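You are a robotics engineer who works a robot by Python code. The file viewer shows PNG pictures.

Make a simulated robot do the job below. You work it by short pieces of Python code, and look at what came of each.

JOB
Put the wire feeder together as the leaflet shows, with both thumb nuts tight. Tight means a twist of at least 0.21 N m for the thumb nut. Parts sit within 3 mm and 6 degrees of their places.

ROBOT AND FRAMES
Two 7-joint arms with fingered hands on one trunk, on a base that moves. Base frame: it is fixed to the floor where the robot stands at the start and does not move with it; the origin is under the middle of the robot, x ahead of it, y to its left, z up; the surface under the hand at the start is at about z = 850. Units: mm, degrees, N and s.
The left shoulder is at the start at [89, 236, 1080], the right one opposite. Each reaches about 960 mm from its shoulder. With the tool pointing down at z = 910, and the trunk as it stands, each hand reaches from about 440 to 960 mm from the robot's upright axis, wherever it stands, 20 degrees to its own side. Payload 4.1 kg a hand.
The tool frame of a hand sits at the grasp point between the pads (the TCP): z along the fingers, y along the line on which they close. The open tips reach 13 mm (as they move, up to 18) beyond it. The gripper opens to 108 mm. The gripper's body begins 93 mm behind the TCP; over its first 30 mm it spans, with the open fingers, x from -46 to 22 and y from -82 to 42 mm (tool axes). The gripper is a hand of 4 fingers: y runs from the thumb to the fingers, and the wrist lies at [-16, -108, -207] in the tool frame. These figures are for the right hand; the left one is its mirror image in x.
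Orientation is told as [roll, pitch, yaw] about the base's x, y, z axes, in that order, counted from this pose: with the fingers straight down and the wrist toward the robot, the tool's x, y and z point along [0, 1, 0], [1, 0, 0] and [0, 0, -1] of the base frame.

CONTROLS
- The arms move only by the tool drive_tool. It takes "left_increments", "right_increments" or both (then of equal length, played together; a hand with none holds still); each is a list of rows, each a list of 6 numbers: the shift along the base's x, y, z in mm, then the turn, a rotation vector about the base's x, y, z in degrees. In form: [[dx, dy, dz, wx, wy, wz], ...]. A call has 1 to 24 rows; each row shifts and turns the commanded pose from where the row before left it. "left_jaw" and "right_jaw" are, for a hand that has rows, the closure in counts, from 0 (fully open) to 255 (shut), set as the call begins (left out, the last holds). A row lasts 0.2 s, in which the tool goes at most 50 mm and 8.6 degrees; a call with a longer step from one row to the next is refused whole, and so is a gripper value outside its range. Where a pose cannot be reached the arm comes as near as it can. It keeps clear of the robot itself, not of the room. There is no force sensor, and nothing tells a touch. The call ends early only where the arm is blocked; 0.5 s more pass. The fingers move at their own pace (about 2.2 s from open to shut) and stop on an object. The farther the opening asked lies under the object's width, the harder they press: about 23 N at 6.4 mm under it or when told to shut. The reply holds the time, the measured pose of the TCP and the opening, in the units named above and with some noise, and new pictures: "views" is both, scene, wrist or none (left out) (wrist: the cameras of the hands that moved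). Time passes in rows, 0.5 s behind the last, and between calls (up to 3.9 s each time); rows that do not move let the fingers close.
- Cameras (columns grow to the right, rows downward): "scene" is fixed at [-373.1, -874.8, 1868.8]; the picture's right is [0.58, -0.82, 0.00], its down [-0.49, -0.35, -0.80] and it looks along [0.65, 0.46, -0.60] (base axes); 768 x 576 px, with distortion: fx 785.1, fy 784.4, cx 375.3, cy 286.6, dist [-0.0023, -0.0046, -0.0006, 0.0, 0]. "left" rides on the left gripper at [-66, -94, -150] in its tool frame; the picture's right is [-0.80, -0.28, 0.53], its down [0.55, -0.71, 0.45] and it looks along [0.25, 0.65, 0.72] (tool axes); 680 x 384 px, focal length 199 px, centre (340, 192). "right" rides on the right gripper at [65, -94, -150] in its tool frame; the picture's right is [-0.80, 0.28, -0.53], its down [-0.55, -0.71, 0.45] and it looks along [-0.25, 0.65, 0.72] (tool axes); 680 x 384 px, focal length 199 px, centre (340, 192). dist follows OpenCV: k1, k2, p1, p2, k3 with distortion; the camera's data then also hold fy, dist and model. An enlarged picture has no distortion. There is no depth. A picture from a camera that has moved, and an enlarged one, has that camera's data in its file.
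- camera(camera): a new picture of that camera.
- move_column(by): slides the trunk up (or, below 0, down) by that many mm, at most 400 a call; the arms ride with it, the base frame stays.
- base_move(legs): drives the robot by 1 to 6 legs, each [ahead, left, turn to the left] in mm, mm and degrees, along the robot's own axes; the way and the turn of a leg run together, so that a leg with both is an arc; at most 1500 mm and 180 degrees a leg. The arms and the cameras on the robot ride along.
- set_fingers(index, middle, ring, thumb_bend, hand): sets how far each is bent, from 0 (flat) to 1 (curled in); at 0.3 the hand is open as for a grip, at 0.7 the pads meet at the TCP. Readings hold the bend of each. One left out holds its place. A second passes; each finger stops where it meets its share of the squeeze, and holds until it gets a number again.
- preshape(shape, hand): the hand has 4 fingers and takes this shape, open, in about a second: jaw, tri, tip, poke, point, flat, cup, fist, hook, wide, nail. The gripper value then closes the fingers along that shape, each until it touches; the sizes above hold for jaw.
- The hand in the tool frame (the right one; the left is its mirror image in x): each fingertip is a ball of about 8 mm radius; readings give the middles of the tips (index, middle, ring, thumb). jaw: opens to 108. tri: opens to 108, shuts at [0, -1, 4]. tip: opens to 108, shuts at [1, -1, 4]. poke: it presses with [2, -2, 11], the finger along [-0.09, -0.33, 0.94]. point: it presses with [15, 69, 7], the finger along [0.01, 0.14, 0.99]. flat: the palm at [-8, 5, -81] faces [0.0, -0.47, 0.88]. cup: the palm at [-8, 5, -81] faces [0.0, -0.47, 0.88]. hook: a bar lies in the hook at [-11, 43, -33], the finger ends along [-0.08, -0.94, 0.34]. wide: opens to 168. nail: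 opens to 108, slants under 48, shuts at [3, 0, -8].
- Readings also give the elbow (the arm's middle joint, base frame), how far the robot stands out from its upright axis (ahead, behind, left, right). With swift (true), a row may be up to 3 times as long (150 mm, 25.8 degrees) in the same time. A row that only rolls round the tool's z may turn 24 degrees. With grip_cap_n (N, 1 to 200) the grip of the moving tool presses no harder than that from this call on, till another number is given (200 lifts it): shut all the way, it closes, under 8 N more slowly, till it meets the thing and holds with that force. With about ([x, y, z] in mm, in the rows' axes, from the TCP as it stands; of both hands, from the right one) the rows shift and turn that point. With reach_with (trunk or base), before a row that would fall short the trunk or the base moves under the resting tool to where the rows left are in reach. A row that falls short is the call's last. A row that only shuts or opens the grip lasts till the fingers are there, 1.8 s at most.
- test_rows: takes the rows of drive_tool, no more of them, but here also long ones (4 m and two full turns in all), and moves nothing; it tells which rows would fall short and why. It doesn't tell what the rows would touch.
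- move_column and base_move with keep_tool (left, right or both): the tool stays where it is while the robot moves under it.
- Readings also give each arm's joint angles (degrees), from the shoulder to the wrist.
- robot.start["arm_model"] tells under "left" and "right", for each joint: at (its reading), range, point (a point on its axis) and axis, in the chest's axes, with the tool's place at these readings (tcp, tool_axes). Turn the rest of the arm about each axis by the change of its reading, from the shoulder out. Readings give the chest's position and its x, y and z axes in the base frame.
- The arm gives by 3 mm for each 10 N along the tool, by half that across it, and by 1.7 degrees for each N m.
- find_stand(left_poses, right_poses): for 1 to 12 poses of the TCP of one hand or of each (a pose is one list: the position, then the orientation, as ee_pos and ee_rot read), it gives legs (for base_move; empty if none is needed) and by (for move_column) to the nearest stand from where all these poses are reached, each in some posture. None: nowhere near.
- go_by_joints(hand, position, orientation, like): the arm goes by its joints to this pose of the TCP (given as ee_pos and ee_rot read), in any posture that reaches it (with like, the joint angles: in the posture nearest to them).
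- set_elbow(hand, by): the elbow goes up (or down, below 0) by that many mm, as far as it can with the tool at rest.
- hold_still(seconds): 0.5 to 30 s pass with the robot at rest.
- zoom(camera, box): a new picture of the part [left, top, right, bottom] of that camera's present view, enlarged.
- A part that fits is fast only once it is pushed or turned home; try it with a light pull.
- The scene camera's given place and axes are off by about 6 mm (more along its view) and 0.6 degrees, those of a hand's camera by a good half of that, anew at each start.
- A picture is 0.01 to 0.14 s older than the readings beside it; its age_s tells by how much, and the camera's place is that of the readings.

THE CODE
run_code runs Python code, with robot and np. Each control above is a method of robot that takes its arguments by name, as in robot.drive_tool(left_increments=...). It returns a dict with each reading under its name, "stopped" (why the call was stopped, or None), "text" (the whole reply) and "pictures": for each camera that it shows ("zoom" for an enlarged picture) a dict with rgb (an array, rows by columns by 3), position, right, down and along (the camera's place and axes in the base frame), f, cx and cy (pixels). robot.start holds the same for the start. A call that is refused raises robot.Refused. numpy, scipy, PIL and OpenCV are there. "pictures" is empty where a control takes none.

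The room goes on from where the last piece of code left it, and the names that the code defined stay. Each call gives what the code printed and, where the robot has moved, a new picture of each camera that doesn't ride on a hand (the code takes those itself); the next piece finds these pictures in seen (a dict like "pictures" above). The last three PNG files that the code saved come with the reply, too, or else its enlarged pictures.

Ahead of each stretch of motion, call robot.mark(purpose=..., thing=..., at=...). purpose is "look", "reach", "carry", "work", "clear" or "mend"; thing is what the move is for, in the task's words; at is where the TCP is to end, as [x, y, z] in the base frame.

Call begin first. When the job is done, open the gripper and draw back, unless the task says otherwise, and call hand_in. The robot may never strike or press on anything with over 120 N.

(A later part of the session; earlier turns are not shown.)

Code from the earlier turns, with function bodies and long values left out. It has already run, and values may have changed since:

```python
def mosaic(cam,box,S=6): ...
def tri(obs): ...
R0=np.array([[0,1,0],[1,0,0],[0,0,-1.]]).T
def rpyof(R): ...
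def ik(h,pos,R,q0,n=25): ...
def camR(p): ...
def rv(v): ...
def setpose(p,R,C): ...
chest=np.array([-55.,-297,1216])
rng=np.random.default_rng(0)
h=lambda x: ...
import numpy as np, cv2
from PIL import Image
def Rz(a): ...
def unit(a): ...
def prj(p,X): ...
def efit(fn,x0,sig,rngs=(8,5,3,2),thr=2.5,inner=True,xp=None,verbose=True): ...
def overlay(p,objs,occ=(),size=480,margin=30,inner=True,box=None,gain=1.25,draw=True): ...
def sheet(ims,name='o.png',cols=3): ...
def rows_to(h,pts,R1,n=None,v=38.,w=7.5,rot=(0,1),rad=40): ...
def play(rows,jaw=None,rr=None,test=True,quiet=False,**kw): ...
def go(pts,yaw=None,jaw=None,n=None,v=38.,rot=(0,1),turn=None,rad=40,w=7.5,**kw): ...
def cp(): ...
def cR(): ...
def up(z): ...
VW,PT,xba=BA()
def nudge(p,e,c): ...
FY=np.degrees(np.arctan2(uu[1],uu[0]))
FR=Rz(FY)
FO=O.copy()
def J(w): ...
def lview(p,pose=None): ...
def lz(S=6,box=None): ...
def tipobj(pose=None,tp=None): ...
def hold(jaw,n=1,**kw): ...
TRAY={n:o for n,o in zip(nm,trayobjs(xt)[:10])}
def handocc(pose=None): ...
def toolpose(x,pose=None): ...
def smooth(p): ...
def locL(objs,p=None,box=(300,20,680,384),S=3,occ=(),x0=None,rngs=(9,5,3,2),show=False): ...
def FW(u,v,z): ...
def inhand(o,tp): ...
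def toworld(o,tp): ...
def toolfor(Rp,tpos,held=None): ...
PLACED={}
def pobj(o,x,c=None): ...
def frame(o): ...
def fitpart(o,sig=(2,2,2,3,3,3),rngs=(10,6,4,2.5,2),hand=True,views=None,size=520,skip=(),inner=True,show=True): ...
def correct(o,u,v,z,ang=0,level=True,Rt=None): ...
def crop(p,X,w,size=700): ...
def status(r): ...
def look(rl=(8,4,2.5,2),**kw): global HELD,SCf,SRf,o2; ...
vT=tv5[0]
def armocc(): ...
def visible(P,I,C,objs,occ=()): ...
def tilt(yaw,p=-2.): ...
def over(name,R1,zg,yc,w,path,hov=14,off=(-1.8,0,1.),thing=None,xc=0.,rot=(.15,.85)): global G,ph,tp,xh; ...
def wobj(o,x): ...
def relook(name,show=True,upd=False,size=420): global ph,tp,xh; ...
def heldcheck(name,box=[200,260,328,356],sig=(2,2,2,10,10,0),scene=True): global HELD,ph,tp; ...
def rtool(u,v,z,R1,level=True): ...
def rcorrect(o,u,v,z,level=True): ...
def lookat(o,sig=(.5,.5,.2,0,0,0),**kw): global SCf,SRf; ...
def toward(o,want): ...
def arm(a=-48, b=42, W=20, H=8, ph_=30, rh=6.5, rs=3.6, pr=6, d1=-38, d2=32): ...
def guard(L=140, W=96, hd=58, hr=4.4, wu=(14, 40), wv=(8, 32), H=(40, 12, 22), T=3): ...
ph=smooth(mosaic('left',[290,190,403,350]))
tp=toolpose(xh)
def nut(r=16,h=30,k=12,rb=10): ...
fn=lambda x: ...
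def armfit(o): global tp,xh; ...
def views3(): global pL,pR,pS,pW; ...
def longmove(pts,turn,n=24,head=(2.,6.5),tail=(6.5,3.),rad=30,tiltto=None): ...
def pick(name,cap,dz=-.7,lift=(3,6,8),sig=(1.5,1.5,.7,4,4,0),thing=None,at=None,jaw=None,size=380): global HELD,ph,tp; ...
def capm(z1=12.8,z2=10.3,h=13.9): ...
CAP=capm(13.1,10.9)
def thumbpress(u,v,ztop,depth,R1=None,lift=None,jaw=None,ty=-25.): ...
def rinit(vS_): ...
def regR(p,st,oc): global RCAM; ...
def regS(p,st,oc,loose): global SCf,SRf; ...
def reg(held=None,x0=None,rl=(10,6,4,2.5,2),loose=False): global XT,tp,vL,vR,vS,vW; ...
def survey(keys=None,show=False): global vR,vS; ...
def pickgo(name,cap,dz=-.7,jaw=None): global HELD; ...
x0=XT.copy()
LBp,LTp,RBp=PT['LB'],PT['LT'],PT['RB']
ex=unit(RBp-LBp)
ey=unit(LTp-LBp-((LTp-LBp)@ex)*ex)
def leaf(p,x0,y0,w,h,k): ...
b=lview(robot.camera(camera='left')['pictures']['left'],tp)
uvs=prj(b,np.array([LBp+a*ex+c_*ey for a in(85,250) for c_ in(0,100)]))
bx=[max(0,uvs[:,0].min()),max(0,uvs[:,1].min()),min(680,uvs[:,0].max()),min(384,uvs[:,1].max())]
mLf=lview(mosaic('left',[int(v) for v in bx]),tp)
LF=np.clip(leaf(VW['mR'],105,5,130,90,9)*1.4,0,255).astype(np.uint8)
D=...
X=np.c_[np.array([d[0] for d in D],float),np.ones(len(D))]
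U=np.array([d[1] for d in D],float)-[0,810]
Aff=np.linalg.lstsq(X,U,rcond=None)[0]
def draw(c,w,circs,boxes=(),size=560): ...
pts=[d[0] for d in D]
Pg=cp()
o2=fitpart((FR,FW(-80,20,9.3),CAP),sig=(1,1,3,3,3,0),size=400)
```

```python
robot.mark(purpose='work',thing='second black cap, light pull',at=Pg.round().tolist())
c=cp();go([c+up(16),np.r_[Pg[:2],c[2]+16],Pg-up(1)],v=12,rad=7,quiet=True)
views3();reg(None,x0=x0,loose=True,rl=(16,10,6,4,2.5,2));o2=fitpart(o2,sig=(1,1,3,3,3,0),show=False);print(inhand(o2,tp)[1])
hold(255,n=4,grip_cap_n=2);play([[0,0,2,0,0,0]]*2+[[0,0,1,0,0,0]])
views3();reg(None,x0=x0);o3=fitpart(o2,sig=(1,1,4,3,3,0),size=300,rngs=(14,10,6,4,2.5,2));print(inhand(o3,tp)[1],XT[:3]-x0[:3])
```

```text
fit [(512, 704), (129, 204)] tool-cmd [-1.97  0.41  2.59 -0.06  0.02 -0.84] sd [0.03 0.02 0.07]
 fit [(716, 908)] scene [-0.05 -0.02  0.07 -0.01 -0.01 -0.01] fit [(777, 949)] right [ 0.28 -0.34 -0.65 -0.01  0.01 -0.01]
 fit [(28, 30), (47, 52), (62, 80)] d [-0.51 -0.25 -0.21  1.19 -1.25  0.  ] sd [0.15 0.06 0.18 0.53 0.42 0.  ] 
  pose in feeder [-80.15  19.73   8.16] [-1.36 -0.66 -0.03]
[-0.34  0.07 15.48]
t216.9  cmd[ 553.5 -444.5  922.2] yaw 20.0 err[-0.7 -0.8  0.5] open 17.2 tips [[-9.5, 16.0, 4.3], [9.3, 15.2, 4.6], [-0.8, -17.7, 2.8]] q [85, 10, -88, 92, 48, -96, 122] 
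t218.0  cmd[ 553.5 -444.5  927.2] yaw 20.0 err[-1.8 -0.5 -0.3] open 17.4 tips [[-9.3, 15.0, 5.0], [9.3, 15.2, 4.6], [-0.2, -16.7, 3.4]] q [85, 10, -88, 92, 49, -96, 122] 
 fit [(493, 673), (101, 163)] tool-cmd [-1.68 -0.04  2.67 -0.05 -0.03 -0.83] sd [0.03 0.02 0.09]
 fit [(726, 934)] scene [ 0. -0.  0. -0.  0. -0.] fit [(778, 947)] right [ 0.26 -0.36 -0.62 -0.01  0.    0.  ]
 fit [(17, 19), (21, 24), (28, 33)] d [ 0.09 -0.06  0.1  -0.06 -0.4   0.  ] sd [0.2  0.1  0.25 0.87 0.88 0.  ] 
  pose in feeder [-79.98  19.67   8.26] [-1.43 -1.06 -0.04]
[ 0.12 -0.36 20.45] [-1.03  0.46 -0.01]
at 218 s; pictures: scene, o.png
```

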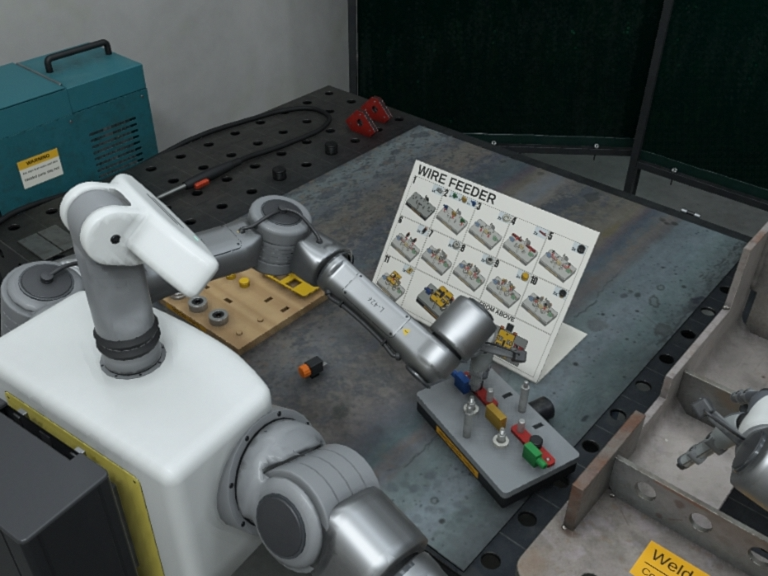

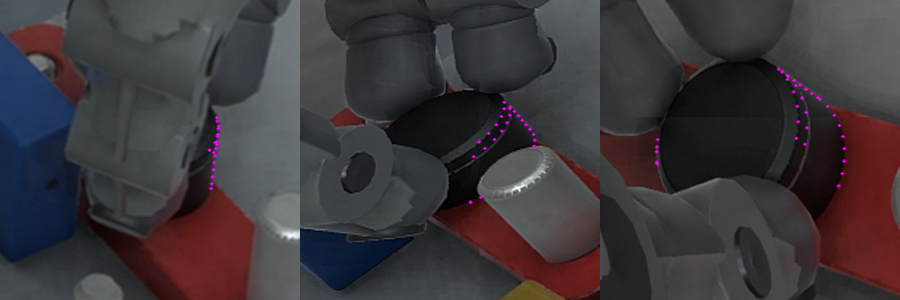

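```python
PLACED['bcL']=o3
R1=tilt(-70,-1.5);T=FW(80,20,9.5)-R1@np.array([0,0,15.0])-np.array([-2.6,-1.2,2.3])
robot.mark(purpose='reach',thing='right black cap, light pull',at=T.round().tolist())
c=cp();go([np.r_[c[:2],990],np.r_[T[:2],990],T+up(12)],yaw=R1,jaw=J(29),grip_cap_n=200,rot=(.2,.8),rad=25,w=8.4)
views3();reg(None,x0=np.r_[-2.6,-1.2,2.3,0,.3,-.4],loose=True);o2=fitpart(PLACED['bcR'],sig=(1,1,3,3,3,0),skip=['bcR'],size=300);print(inhand(o2,tp)[1])
```

```text
t222.7  cmd[ 487.5 -588.1  935.4] yaw -70.0 err[-0.5 -0.9  1.4] open 28.5 tips [[-8.5, 21.0, 4.0], [10.4, 21.8, 4.2], [1.3, -22.1, 2.6]] q [90, 9, -89, 89, 62, -41, 41] 
 fit [(387, 479), (208, 279)] tool-cmd [-2.09 -1.61  3.15  0.16  0.19 -0.41] sd [0.05 0.04 0.08]
 fit [(604, 794)] scene [-0.05 -0.02  0.05  0.    0.02 -0.01] fit [(452, 603)] right [ 0.3  -0.43 -0.59 -0.01 -0.03 -0.  ]
 fit [(73, 78), (60, 71), (51, 58)] d [ 0.05  0.   -0.06 -0.65 -0.29  0.  ] sd [0.05 0.06 0.08 0.49 0.48 0.  ] 
  pose in feeder [80.12 20.13  9.43] [-0.89 -1.27 -0.  ]
[-0.27 -0.62 27.91]
at 223 s; pictures: scene, o.png
```

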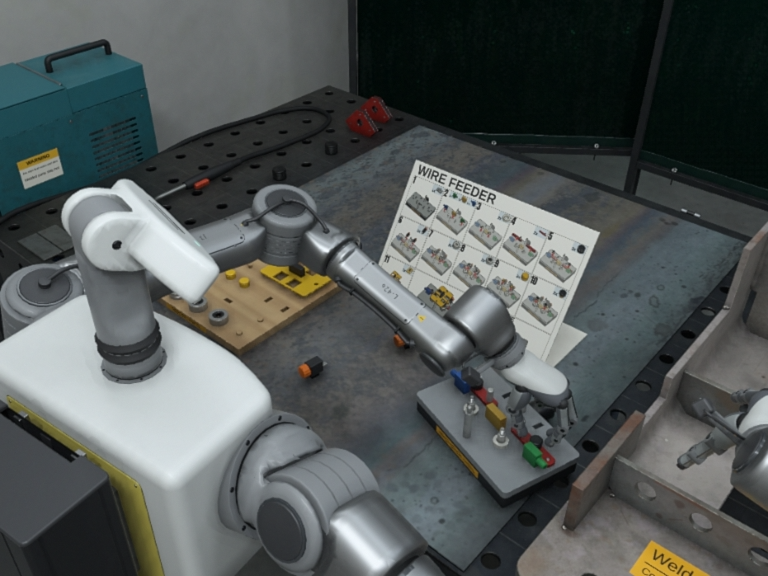

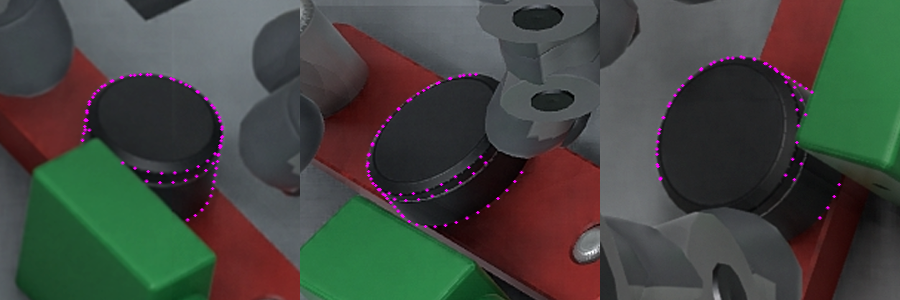

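```python
go([toward(o2,[0,-.3,15.])],n=3,quiet=True);x0=XT.copy()
robot.mark(purpose='work',thing='right black cap, light pull',at=(cp()+up(5)).round().tolist())
hold(255,n=4,grip_cap_n=2);play([[0,0,2,0,0,0]]*2+[[0,0,1,0,0,0]])
views3();reg(None,x0=x0);o3=fitpart(o2,sig=(1,1,4,3,3,0),size=300,rngs=(14,10,6,4,2.5,2),skip=['bcR']);print(inhand(o3,tp)[1],XT[:3]-x0[:3])
```

```text
t225.1  cmd[ 487.2 -588.2  922.4] yaw -70.0 err[ 0.4 -0.2  0.4] open 18.8 tips [[-9.0, 16.5, 3.1], [9.7, 16.4, 3.9], [-0.5, -16.7, 2.9]] q [88, 9, -89, 88, 61, -41, 41] 
t226.1  cmd[ 487.2 -588.2  927.4] yaw -70.0 err[-0.7 -0.9  1.3] open 18.9 tips [[-10.2, 15.8, 3.7], [10.0, 15.5, 4.2], [-0.5, -16.7, 2.9]] q [89, 9, -89, 88, 61, -41, 41] 
 fit [(342, 425), (160, 232)] tool-cmd [-2.3  -1.18  2.84  0.09  0.14 -0.42] sd [0.05 0.04 0.09]
 fit [(534, 721)] scene [-0.   -0.    0.    0.   -0.   -0.01] fit [(400, 536)] right [ 0.19 -0.36 -0.52 -0.03 -0.03  0.01]
 fit [(22, 22), (33, 40), (19, 24)] d [ 0.01 -0.23  0.2  -0.91  0.44  0.  ] sd [0.09 0.1  0.13 0.74 0.83 0.  ] 
  pose in feeder [80.05 19.74  9.63] [-1.8  -0.83  0.01]
[-0.17 -0.27 19.49] [-0.21  0.43 -0.31]
at 226 s; pictures: scene, o.png
```

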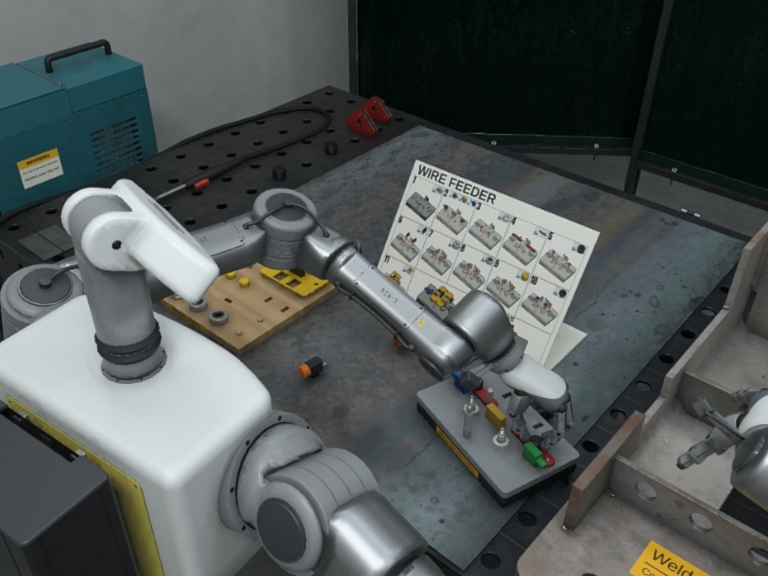

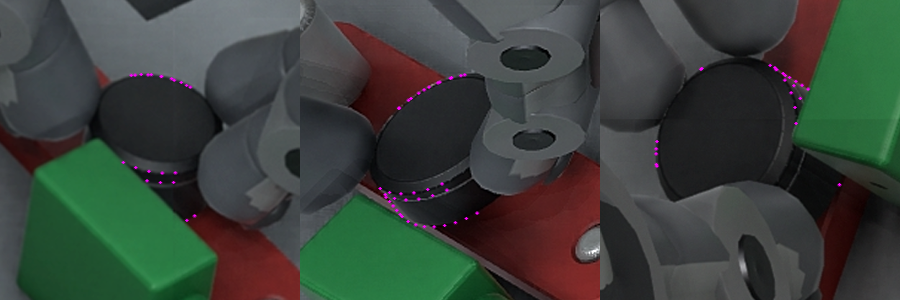

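```python
PLACED['bcR']=o2
def tens(L=30,W=18,H=28,kr=11,kl=13,kz=16,pl=12,pw=8,ph_=6,pz=10,tl=9):
    # origin: middle of the body's underside; +x toward the knob
    P=[('box',(-L/2,-W/2,0),(L/2,W/2,H),1.8),('cyl',(L/2+.5,0,kz),(1,0,0),kr,kl,1.),('box',(-L/2-pl,-pw/2,pz-ph_/2),(-L/2,pw/2,pz+ph_/2),.4)]
    return P+([('box',(-9,-3.9,-tl),(9,3.9,0),.4)] if tl>0 else [])
vSl,vR0,vR1_,vL2_,vR4,vR3=VW['mSl'],VW['mR'],VW['mR1'],VW['mL2'],VW['mR4'],VW['mR3']
a=tri([(vSl,(264,1062)),(vR0,(372,1349)),(vL2_,(767,463))]);b=tri([(vSl,(337,1093)),(vR0,(432,1328)),(vL2_,(760,428))]);print(a,b)
a1=tri([(vT,(1103,872)),(vR3,(378,1282)),(vL2_,(845,1040))]);b1=tri([(vT,(1171,891)),(vR3,(492,1216)),(vL2_,(816,953))]);print(a1,b1)
ang=lambda d:np.degrees(np.arctan2(d[1],d[0]))
ARMOCC=False
def fn(x):
    M=tens(*x[7:]);A=(Rz(x[2]),np.r_[x[:2],x[6]],M);B=(Rz(x[5]),np.r_[x[3:5],x[6]],M)
    return [(v,[A],[]) for v in(vSl,vR0,vL2_,vR4)]+[(v,[B],[]) for v in(vT,vR3,vL2_,vR1_)]
for v in(vSl,vR0,vL2_,vR4,vR3,vR1_):smooth(v)
x0=np.r_[a[0][:2],ang(a[0]-b[0]),a1[0][:2],ang(a1[0]-b1[0]),866,30,18,a[0][2]-866,11,13,16,12,8,6,b[0][2]-866-3,9]
xe,sd=efit(fn,x0,[2,2,3,2,2,3,1.5,2,2,3,2,2,3,3,2,2,3,1],rngs=(12,8,5,3,2));print(xe,sd)
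sheet([overlay(*a_,size=330) for a_ in fn(xe)],cols=4);ARMOCC=True
```

```text
(array([ 624.59, -254.49,  893.86]), array([0.52, 1.22, 0.73])) (array([ 648.81, -267.63,  870.04]), array([1.1 , 0.9 , 0.32]))
(array([ 452.98, -155.66,  893.12]), array([0.06, 0.23, 0.18])) (array([ 474.1 , -162.62,  873.49]), array([1.94, 0.96, 1.07]))
 fit [(134, 196), (115, 152), (113, 134), (117, 213), (70, 193), (145, 214), (148, 190), (163, 215)] [ 624.96 -255.08  152.54  452.12 -155.84  164.62  866.49   31.11   19.52   25.1    11.83   12.62   14.28   12.29    7.44    5.51    4.32   11.29] [0.05 0.04 0.12 0.04 0.04 0.1  0.19 0.07 0.09 0.21 0.04 0.07 0.21 0.07 0.09 0.24 0.22 0.23]
at 226 s; pictures: o.png
```

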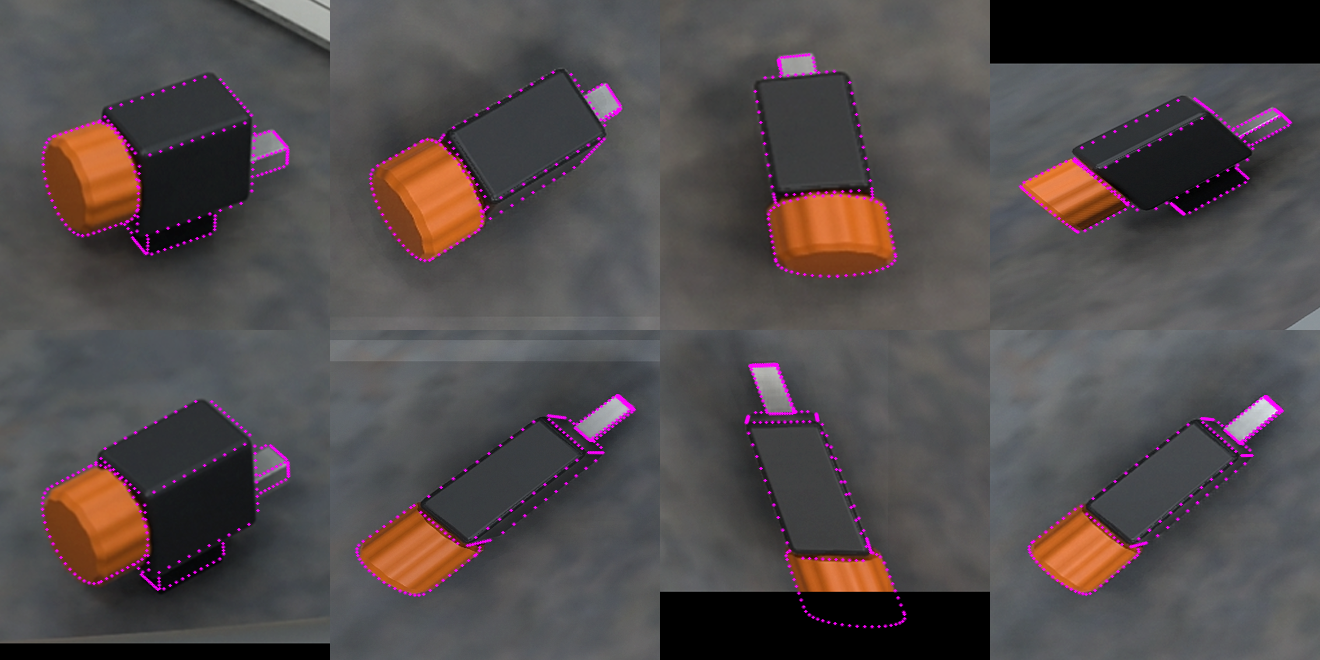

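```python
ARMOCC=False
def fn2(x):
    out=fn(x[:18]);return [(nudge(v,np.r_[x[18+3*i:21+3*i],0,0,0],o[0][1]),o,c_) for i,(v,o,c_) in enumerate(out)]
for H0,W0 in((28,18),(26,20)):
    x1=np.r_[xe,np.zeros(24)];x1[6:10]=[866,30,W0,H0];x1[12]=15
    xe2,sd=efit(fn2,x1,np.r_[[2,2,3,2,2,3,.5,2,2,3,2,2,3,3,2,2,3,1],np.full(24,.4)],rngs=(5,4,3,2,2));print(xe2[:18])
    if H0==28: xk=xe2.copy()
sheet([overlay(*a_,size=330) for a_ in fn2(xk)],cols=4);ARMOCC=True
```

```text
fit [(168, 200), (136, 155), (123, 124), (163, 213), (168, 194), (160, 213), (165, 190), (163, 214)] [ 625.08 -255.01  152.35  452.12 -155.89  164.59  866.19   29.86   19.66   25.99   11.81   13.29   14.12   12.9     7.52    5.95    4.33   11.43]
 fit [(169, 200), (135, 155), (123, 124), (164, 213), (165, 194), (160, 213), (164, 190), (162, 214)] [ 625.08 -255.01  152.35  452.12 -155.89  164.59  866.19   29.86   19.65   25.98   11.8    13.3    14.13   12.91    7.53    5.94    4.33   11.43]
at 226 s; pictures: o.png
```

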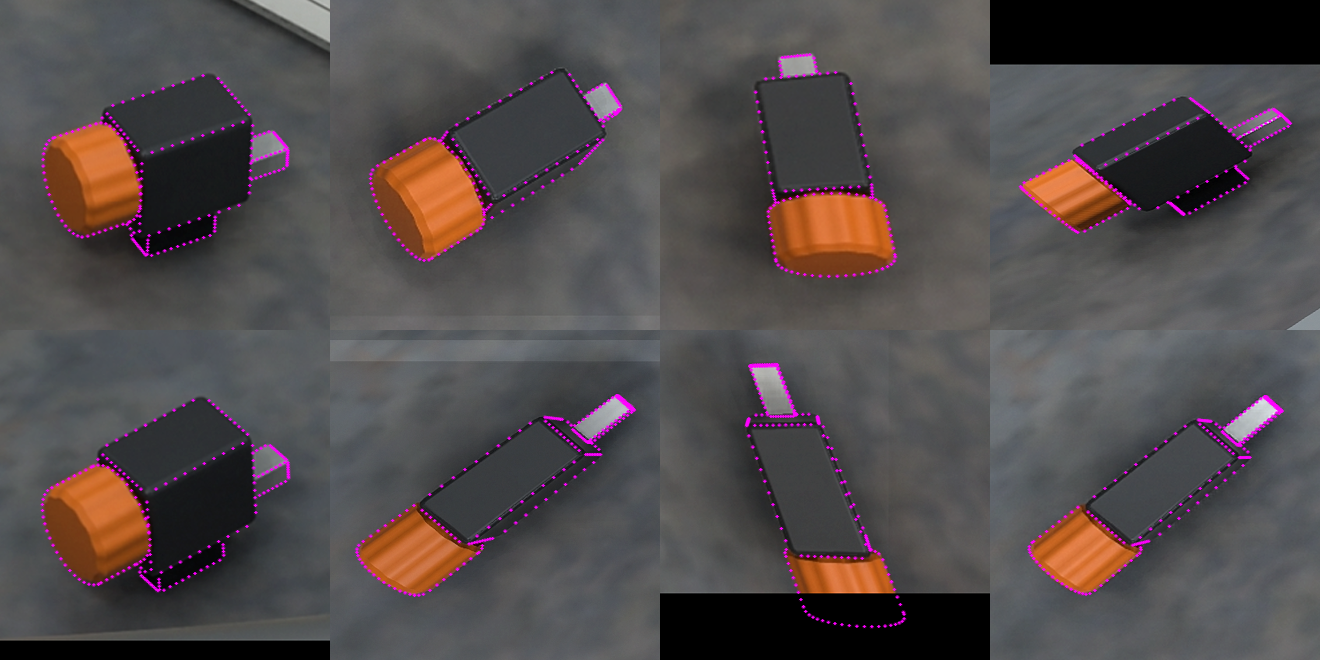

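```python
TE=tens(29.9,19.7,26,11.8,13.3,14.1,12.9,7.5,6,4.3,11.4)
TRAY['t2']=(Rz(152.35),np.array([625.08,-255.01,866.2]),TE);TRAY['t1']=(Rz(164.6),np.array([452.12,-155.89,866.2]),TE)
def cylpts(c,r,hw):
    a=np.arange(16)*np.pi/8;return np.array([[c[0]+x,c[1]+r*np.cos(t),c[2]+r*np.sin(t)] for x in np.linspace(-hw,hw,5) for t in a])
sph=unit(rng.normal(size=(60,3)))
def link(a,b,r): return np.concatenate([np.array(a)*(1-t)+np.array(b)*t+r*sph for t in np.linspace(0,1,6)])
def handpts(yf,yt,fx=(-9.7,9.7)):
    P=[];d=yf-12;e=-yt-12
    for x in fx:
        T=(x,yf,4.2);D=(x,18.8+.9*d,-10.4);Q=(x*1.1,27.5+.62*d,-36.8);M=(x*1.2,32,-85)
        P+=[link(T,D,7.7),cylpts(D,7.5,9.5),link(D,Q,8),cylpts(Q,8.5,10.5),link(Q,M,9.5),cylpts((x,yf+5.5,12),2.5,4.5)]
    T=(.5,yt,3);D=(1,-24.2-.9*e,-18);Q=(2,-38-.55*e,-50);M=(5,-35,-95)
    P+=[link(T,D,8),cylpts(D,8.7,11),link(D,Q,9.3),cylpts(Q,11,13.5),link(Q,M,16),cylpts((.5,yt-5.5,11.5),2.5,4.5)]
    P+=[link((27,-7,-60),(27,22,-48),9.5),link((-66,-94,-150),(-20,-80,-170),20),link((12,25,-95),(15,-70,-160),30)]
    return np.concatenate(P)
def dcyl(X,u,v,r,z): return np.hypot(h(np.hypot(X[:,0]-u,X[:,1]-v)-r),h(X[:,2]-z))+np.minimum(0,np.maximum(np.hypot(X[:,0]-u,X[:,1]-v)-r,X[:,2]-z))
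def dbox(X,u0,u1,v0,v1,z):
    q=np.c_[np.maximum(u0-X[:,0],X[:,0]-u1),np.maximum(v0-X[:,1],X[:,1]-v1),X[:,2]-z];return np.linalg.norm(h(q),axis=1)+np.minimum(0,q.max(1))
OB={'postB':('c',0,58,7,55.6),'pinB':('c',0,58,4,68),'postF':('c',0,-58,7,55.6),'pinF':('c',0,-58,4,68),'brass':('b',-20,20,-7,7,28),'plate':('b',-128,128,-78,78,0)}
for n_,s_ in(('L',-1),('R',1)):
    OB.update({'hex'+n_:('c',42*s_,-20,7,22),'thr'+n_:('c',42*s_,-20,4,34.5),'rpin'+n_:('c',42*s_,20,6,33),'bc'+n_:('c',80*s_,20,11,23.5),'guide'+n_:('b',96*s_-15,96*s_+15,-7,7,28),'arm'+n_:('b',75*s_-47,75*s_+47,10,30,8),'sp'+n_:('c',42*s_,-20,13,8)})
def clear(P,R,yf,yt,skip=(),fx=(-9.7,9.7),k=3):
    X=(P+handpts(yf,yt,fx)@R.T-FO)@FR;d={n:(dcyl(X,*o[1:]) if o[0]=='c' else dbox(X,*o[1:])).min() for n,o in OB.items() if n not in skip}
    return [(n,round(float(d[n]),1)) for n in sorted(d,key=d.get)[:k]]
def lean(yaw,pitch,roll):
    # pitch>0: wrist toward +y_tool; roll>0: wrist toward -x_tool
    return Rz(yaw)@rv(np.radians([roll,0,0]))@rv(np.radians([0,pitch,0]))@R0
for s_,opts in((1,[(15,0),(0,40),(8,25),(8,35),(10,30),(12,25)]),(-1,[(0,0),(-8,0),(-12,0),(-15,0)])):
    for pt,rl in opts:
        R=lean(FY,pt,rl);P=FW(42*s_,59-(2 if rl else 0),17+3)-R@np.array([0,-.5,3.7])
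        q,e,m=ik('left',P-chest,R,[86,15,-76,73,111,-58,-46]);print(s_,pt,rl,'open',clear(P,R,19,-20),'shut',clear(P,R,15,-16,k=1),'ik',round(e,1),round(m),q.round())
```

```text
1 15 0 open [('postB', 1.7), ('plate', 3.0), ('pinB', 3.9)] shut [('plate', 4.1)] ik 0.0 11 [ 91. -12. -70.  37.  99. -73. -52.]
1 0 40 open [('postB', -2.3), ('pinB', 0.7), ('bcR', 1.1)] shut [('postB', 0.6)] ik 0.0 37 [ 76.  14. -85.  91.  46. -32. -16.]
1 8 25 open [('postB', -1.0), ('plate', 1.2), ('pinB', 2.0)] shut [('plate', 1.7)] ik 0.0 32 [ 87.   9. -86.  83.  74. -41. -23.]
1 8 35 open [('plate', 0.2), ('postB', 0.6), ('bcR', 2.5)] shut [('plate', 0.7)] ik 0.0 34 [ 83.  11. -89.  89.  51. -38. -11.]
1 10 30 open [('plate', -0.1), ('postB', 0.5), ('bcR', 3.0)] shut [('plate', 0.5)] ik 0.0 32 [ 87.   9. -89.  86.  62. -40. -14.]
1 12 25 open [('plate', -0.3), ('postB', 0.8), ('bcR', 3.8)] shut [('plate', 0.5)] ik 0.0 30 [ 89.   7. -88.  82.  72. -43. -20.]
-1 0 0 open [('pinB', -2.6), ('postB', -1.1), ('plate', 9.2)] shut [('postB', -0.8)] ik 0.0 28 [ 81.   5. -63.  54. 104. -71. -58.]
-1 -8 0 open [('pinB', 3.2), ('postB', 4.2), ('plate', 6.3)] shut [('postB', 5.6)] ik 0.0 29 [ 77.   6. -57.  53. 106. -71. -63.]
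-1 -12 0 open [('plate', 4.7), ('postB', 5.5), ('pinB', 6.5)] shut [('plate', 5.5)] ik 0.0 29 [ 76.   6. -54.  52. 107. -72. -65.]
-1 -15 0 open [('plate', 3.5), ('postB', 6.5), ('pinB', 8.8)] shut [('plate', 4.6)] ik 0.0 28 [ 74.   5. -52.  51. 108. -72. -67.]
at 226 s; pictures: none, as the robot has not moved
```

```python
robot.mark(purpose='clear',thing='right black cap',at=(cp()+up(70)).round().tolist())
R1=lean(62.35,-9,0);o=TRAY['t2'];G=o[1]+up(18)-R1@np.array([0,-.6,3.7])
robot.mark(purpose='reach',thing='tensioner',at=G.round().tolist())
c=cp();OF=np.array([-1.5,0,1.5])
rows=rows_to('left',[np.r_[c[:2],1005],np.r_[FW(-120,30,0)[:2],1005],G+up(70)-OF,G+up(22)-OF],R1,v=40,w=8.4,rot=(.06,.9));print(len(rows))
play(rows,jaw=J(32),grip_cap_n=200)
relook('t2',show=False);ps=setpose(smooth(mosaic('scene',[345,270,473,366])),camR(vSl),vSl['position'])
sheet([overlay(v,[TRAY['t2'],tipobj(tp)],size=450) for v in(lview(ph,tp),ps)])
```

```text
22
t230.9  cmd[ 626.6 -255.   908.4] yaw 62.4 err[-1.4 -1.6  0.3] open 32.7 tips [[-10.7, 22.9, 3.8], [10.0, 23.2, 4.7], [1.1, -23.5, 2.3]] q [91, 19, -102, 86, 70, -100, 149] 
 fit [(120, 164), (108, 163)] tool-cmd [-1.06  1.42 -0.11 -0.34  0.18 -0.53  0.   -0.01] [0.2  0.35 0.34]
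at 231 s; pictures: scene, o.png
```

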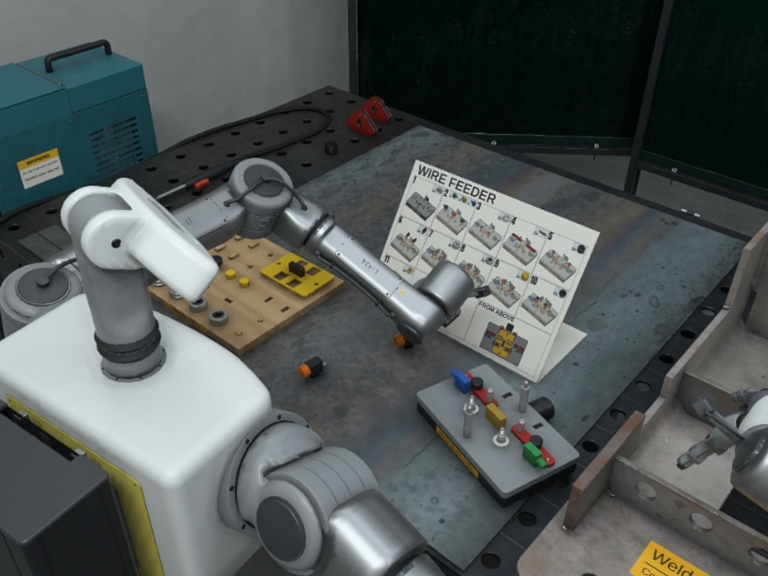

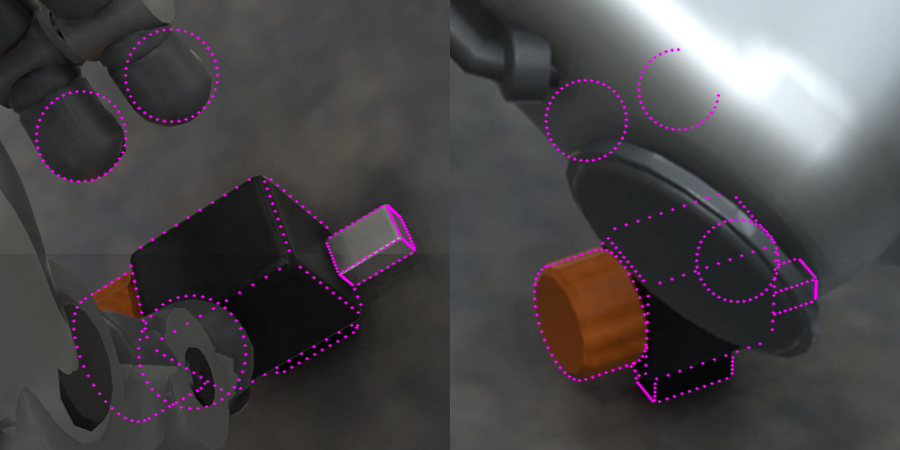

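```python
G=G+cR()@np.array([-.8,0,0]);pickgo('t2',8,dz=0)
Rp=FR@Rz(90);P1,R1=toolfor(Rp,FW(-42,59,42));P1-=np.array([-2.6,-1.2,2.2])
robot.mark(purpose='carry',thing='tensioner',at=(P1-up(42)).round().tolist())
c=cp();turn=(FY+90-152.35);print(turn,rpyof(R1),rpyof(Rz(turn)@cR()))
rows=longmove([np.r_[c[:2],1000],np.r_[P1[:2],1005],P1],turn,head=(0,3,7),tail=(6,2),rad=50);print(rows[:3])
```

```text
t233.6  cmd[ 626.9 -256.8  888.1] yaw 62.4 err[-2.  -1.5  1.1] open 19.6 tips [[-9.2, 13.6, 4.2], [8.6, 15.1, 4.3], [0.5, -17.8, 1.9]] q [90, 18, -104, 84, 69, -99, 150] 
 fit [(99, 144), (85, 144)] tool-cmd [-1.2   2.91 -0.41 -0.28  0.36 -0.53 -0.08 -0.6 ] [0.9  0.93 0.4 ]
in hand [-0.31 -5.01 20.93]
-177.19944573297659 [   0.19   -8.58 -115.4 ] [   0.     -9.   -114.85]
max 17.089121123734987 8.378918196472451
[[ 0.    0.    3.42  0.    0.   -0.  ]
 [ 0.    0.   10.25  0.    0.   -3.  ]
 [ 0.    0.   17.09  0.    0.   -7.  ]]
at 234 s; pictures: scene, 2176_zoom.png, 2177_zoom.png, 2178_zoom.png
```

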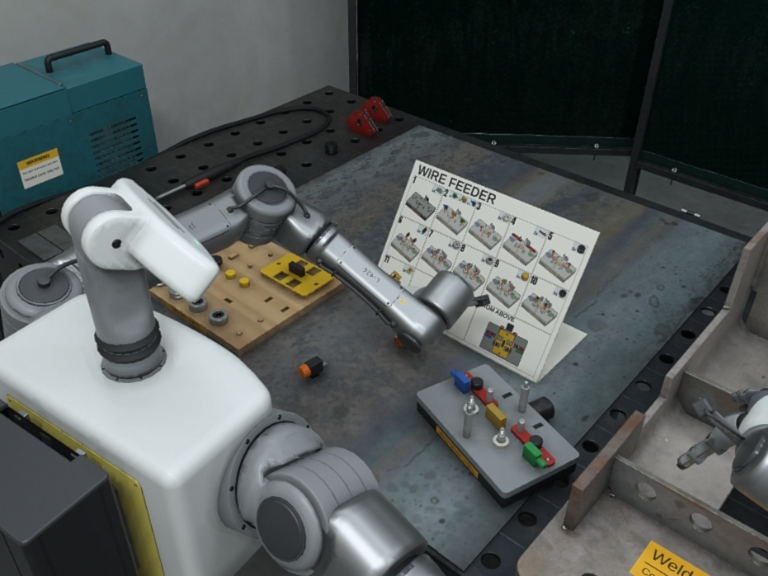

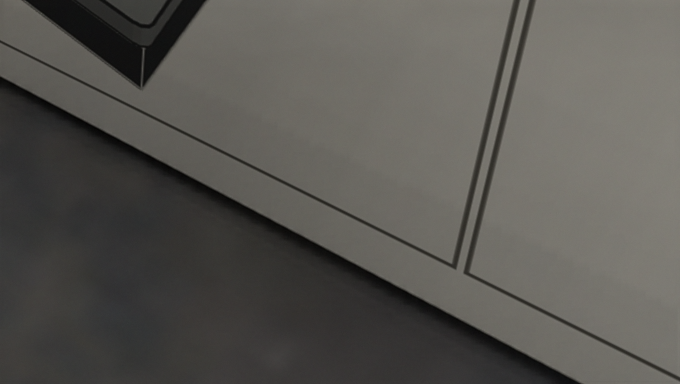

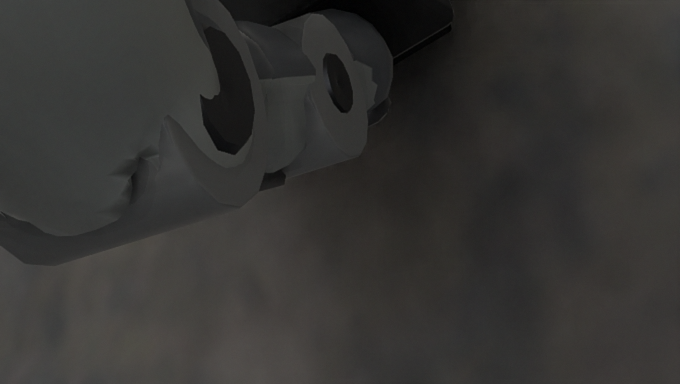

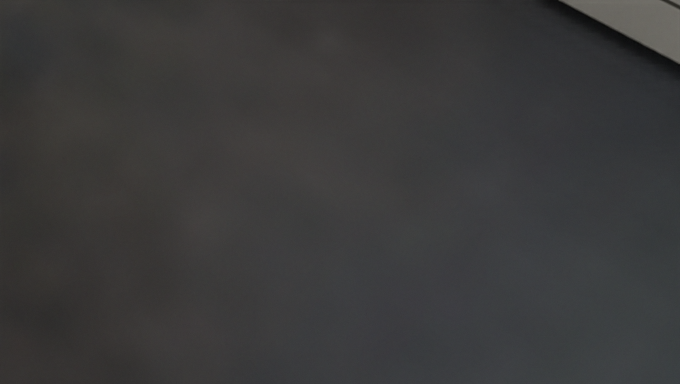

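```python
import inspect
print(np.round(np.array(rows),1))
print(cp(), rpyof(cR()))
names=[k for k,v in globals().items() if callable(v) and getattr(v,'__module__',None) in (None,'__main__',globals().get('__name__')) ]
print(names)
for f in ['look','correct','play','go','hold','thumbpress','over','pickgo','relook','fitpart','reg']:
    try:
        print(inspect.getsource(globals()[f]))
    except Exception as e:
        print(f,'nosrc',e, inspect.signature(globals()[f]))
```

```text
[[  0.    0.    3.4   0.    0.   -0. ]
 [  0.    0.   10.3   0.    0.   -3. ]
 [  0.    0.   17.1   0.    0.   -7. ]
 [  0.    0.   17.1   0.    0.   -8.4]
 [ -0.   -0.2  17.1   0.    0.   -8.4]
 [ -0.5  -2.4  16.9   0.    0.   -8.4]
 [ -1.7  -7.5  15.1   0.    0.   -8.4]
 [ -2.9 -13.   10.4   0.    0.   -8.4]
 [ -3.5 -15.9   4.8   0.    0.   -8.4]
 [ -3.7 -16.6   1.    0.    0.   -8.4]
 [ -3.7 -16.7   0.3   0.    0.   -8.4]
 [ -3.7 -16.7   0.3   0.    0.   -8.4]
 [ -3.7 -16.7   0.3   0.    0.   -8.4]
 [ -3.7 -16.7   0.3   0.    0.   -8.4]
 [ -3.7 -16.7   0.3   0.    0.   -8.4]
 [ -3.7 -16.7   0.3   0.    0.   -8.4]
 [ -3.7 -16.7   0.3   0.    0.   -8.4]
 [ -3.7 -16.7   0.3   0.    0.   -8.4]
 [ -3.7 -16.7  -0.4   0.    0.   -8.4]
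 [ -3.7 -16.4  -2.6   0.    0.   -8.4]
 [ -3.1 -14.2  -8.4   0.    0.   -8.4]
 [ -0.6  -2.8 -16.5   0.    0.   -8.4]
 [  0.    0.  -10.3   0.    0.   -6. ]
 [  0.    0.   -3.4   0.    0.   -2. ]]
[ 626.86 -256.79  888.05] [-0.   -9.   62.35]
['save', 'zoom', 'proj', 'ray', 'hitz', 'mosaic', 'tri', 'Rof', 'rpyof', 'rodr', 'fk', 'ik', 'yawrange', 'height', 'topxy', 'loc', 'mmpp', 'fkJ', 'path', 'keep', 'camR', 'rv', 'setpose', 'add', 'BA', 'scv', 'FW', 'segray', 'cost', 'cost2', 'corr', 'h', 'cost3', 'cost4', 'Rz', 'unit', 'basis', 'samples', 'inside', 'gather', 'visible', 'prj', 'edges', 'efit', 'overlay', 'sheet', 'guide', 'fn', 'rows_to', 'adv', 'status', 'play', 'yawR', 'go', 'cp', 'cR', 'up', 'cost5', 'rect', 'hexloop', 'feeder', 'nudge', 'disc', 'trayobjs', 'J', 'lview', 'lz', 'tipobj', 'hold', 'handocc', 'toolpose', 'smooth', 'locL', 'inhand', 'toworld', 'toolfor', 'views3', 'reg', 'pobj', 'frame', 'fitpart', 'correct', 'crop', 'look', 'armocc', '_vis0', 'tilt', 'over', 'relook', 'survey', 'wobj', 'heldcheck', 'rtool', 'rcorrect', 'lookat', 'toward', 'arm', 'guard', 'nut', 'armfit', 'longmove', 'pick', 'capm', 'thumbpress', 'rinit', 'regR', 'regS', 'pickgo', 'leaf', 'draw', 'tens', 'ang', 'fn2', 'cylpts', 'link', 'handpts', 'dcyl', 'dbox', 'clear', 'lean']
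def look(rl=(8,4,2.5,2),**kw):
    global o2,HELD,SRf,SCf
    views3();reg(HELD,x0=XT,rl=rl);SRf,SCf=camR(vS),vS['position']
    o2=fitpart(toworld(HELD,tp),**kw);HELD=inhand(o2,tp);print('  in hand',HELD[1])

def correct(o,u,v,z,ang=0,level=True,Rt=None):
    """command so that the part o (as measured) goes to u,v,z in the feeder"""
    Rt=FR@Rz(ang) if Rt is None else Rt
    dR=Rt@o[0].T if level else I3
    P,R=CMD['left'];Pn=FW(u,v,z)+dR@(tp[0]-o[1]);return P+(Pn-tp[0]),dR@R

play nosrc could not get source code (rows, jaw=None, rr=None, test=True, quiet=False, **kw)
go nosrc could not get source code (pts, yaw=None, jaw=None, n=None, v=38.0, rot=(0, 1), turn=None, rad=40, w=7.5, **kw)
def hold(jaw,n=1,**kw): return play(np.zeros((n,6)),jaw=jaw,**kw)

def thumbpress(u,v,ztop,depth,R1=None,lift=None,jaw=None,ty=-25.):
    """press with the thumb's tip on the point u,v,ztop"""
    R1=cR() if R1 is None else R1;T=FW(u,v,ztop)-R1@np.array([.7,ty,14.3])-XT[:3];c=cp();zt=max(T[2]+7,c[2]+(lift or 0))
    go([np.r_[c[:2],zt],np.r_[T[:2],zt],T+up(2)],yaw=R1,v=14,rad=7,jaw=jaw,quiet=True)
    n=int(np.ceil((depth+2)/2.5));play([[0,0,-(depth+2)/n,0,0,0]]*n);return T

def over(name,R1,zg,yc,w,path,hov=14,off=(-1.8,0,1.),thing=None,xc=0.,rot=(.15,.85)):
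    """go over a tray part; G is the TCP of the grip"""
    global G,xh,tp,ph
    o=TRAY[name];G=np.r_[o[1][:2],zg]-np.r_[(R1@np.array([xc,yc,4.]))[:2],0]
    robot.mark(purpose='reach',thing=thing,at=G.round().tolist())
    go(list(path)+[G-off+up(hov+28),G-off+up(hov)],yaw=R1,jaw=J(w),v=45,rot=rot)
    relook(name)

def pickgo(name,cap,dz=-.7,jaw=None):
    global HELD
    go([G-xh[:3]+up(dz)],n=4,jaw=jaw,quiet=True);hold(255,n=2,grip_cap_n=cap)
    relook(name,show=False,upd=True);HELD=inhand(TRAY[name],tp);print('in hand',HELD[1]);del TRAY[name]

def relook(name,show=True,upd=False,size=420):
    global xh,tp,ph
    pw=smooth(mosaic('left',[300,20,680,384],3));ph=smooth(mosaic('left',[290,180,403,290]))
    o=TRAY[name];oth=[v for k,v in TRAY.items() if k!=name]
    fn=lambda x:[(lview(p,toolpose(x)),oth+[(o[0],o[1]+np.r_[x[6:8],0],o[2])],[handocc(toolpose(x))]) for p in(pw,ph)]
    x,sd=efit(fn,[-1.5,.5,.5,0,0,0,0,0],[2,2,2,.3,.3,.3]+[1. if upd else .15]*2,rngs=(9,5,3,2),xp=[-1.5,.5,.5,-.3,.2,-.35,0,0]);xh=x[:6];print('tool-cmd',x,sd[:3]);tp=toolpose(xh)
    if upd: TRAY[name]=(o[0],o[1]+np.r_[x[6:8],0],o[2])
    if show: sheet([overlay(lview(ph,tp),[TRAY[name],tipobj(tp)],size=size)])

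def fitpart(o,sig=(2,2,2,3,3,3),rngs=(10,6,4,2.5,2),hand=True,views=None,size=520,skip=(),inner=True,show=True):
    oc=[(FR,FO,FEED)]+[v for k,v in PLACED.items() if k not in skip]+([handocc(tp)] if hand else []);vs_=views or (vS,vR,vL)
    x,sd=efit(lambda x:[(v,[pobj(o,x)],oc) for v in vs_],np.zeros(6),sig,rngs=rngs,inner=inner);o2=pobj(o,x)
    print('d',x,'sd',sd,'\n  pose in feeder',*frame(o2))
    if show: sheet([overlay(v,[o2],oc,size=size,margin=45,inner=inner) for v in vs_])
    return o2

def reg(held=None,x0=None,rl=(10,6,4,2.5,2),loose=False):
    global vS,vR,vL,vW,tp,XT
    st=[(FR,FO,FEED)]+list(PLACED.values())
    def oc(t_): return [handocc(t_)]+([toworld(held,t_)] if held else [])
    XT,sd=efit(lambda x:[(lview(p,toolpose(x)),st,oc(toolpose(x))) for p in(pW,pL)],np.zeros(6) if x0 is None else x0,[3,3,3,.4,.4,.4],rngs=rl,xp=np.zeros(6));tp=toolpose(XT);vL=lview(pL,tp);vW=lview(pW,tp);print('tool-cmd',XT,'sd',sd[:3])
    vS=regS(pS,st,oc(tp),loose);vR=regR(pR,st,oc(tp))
at 234 s; pictures: none, as the robot has not moved
```

```python
r=play(rows)
look(rl=(12,8,4,2.5,2),rngs=(14,10,6,4,2.5,2))
```

```text
t238.9  cmd[ 573.7 -495.9  962.4] yaw -114.8 err[ 0.3 -1.5 -0.4] open 17.9 tips [[-10.4, 13.8, 4.1], [8.7, 13.8, 4.1], [0.5, -17.8, 1.9]] q [101, 6, -133, 46, 21, 60, 72] 
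 fit [(819, 1030), (210, 269)] tool-cmd [-1.67 -2.19  1.99  0.27 -0.03 -0.97] sd [0.05 0.05 0.11]
 fit [(881, 1102)] scene [-0.02 -0.    0.    0.    0.    0.02] fit [(943, 1148)] right [ 0.38 -0.28 -0.81 -0.01 -0.02 -0.02]
 fit [(116, 155), (86, 125), (82, 136)] d [ 1.18  0.66 -2.43  0.63 -3.92 -0.64] sd [0.07 0.04 0.07 0.18 0.25 0.22] 
  pose in feeder [-39.58  60.94  39.38] [ 0.33 -4.08 88.92]
  in hand [ 0.49 -3.55 23.58]
at 239 s; pictures: scene, o.png
```

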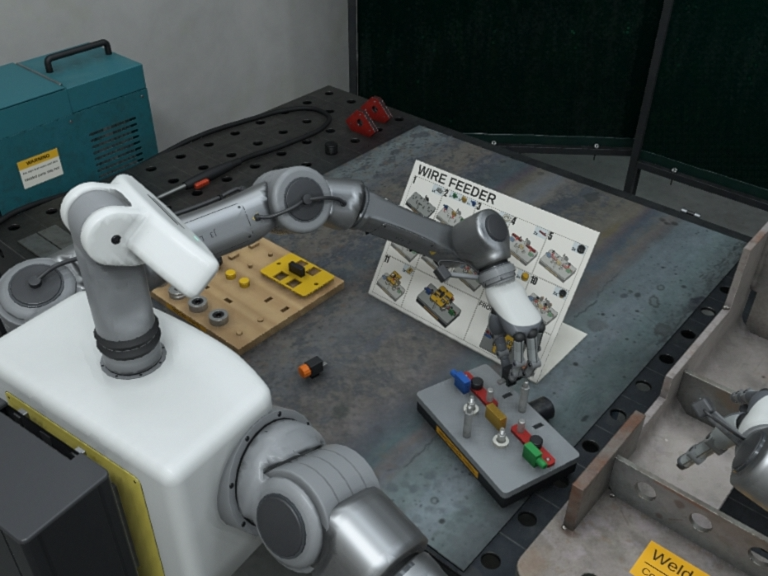

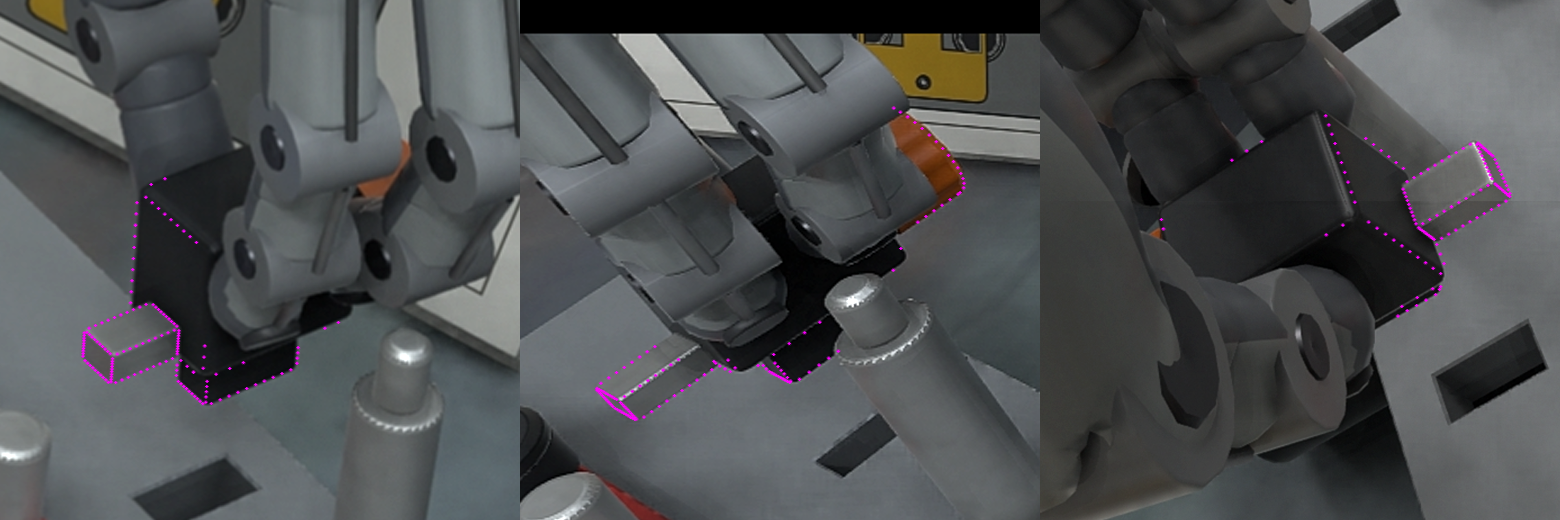

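```python
print(TE)
print(OB.keys())
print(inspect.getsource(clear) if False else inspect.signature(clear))
for z in (30,14,0):
    P,R=correct(o2,-42,59,z,ang=90);print(z,P,rpyof(R))
    print(clear(P+XT[:3],R,13.8,-17.8))
```

```text
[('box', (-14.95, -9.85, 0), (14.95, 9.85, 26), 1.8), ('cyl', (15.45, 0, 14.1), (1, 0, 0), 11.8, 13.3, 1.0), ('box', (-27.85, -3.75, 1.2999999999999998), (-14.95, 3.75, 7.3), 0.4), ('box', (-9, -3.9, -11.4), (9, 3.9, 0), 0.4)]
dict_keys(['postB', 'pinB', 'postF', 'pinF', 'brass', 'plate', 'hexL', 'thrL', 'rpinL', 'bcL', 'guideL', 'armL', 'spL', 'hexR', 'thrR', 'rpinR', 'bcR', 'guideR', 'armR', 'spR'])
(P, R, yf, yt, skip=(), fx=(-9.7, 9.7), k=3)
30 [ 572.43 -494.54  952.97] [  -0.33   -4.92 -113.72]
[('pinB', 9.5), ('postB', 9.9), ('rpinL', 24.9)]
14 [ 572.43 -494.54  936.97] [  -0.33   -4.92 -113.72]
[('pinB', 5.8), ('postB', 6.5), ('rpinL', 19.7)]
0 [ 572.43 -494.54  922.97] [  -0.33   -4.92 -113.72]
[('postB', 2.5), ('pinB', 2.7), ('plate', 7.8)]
at 239 s; pictures: none, as the robot has not moved
```

```python
P,R=correct(o2,-42,59,14.5,ang=90)
go([P+up(10),P],yaw=R,n=6,rot=(0,.7))
look(rl=(6,4,2.5,2),rngs=(8,5,3,2))
```

```text
t240.8  cmd[ 572.4 -494.5  937.5] yaw -113.7 err[ 1.8 -0.6  0.6] open 17.2 tips [[-10.4, 13.8, 4.1], [10.0, 13.0, 4.1], [0.4, -18.1, 2.7]] q [97, 7, -125, 43, 6, 58, 79] 
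 fit [(796, 1021), (145, 201)] tool-cmd [ 0.1  -1.33  3.22 -0.15 -0.05 -0.49] sd [0.03 0.05 0.11]
 fit [(872, 1085)] scene [ 0.   -0.02  0.    0.    0.   -0.01] fit [(947, 1136)] right [ 0.66 -0.35 -0.85  0.   -0.01 -0.  ]
 fit [(101, 145), (85, 115), (74, 135)] d [-0.38 -0.03 -0.38 -1.18  0.12  0.68] sd [0.08 0.04 0.08 0.21 0.31 0.24] 
  pose in feeder [-43.77  60.1   15.35] [-0.92 -0.24 91.16]
  in hand [ 0.26 -3.99 23.92]
at 241 s; pictures: scene, o.png
```

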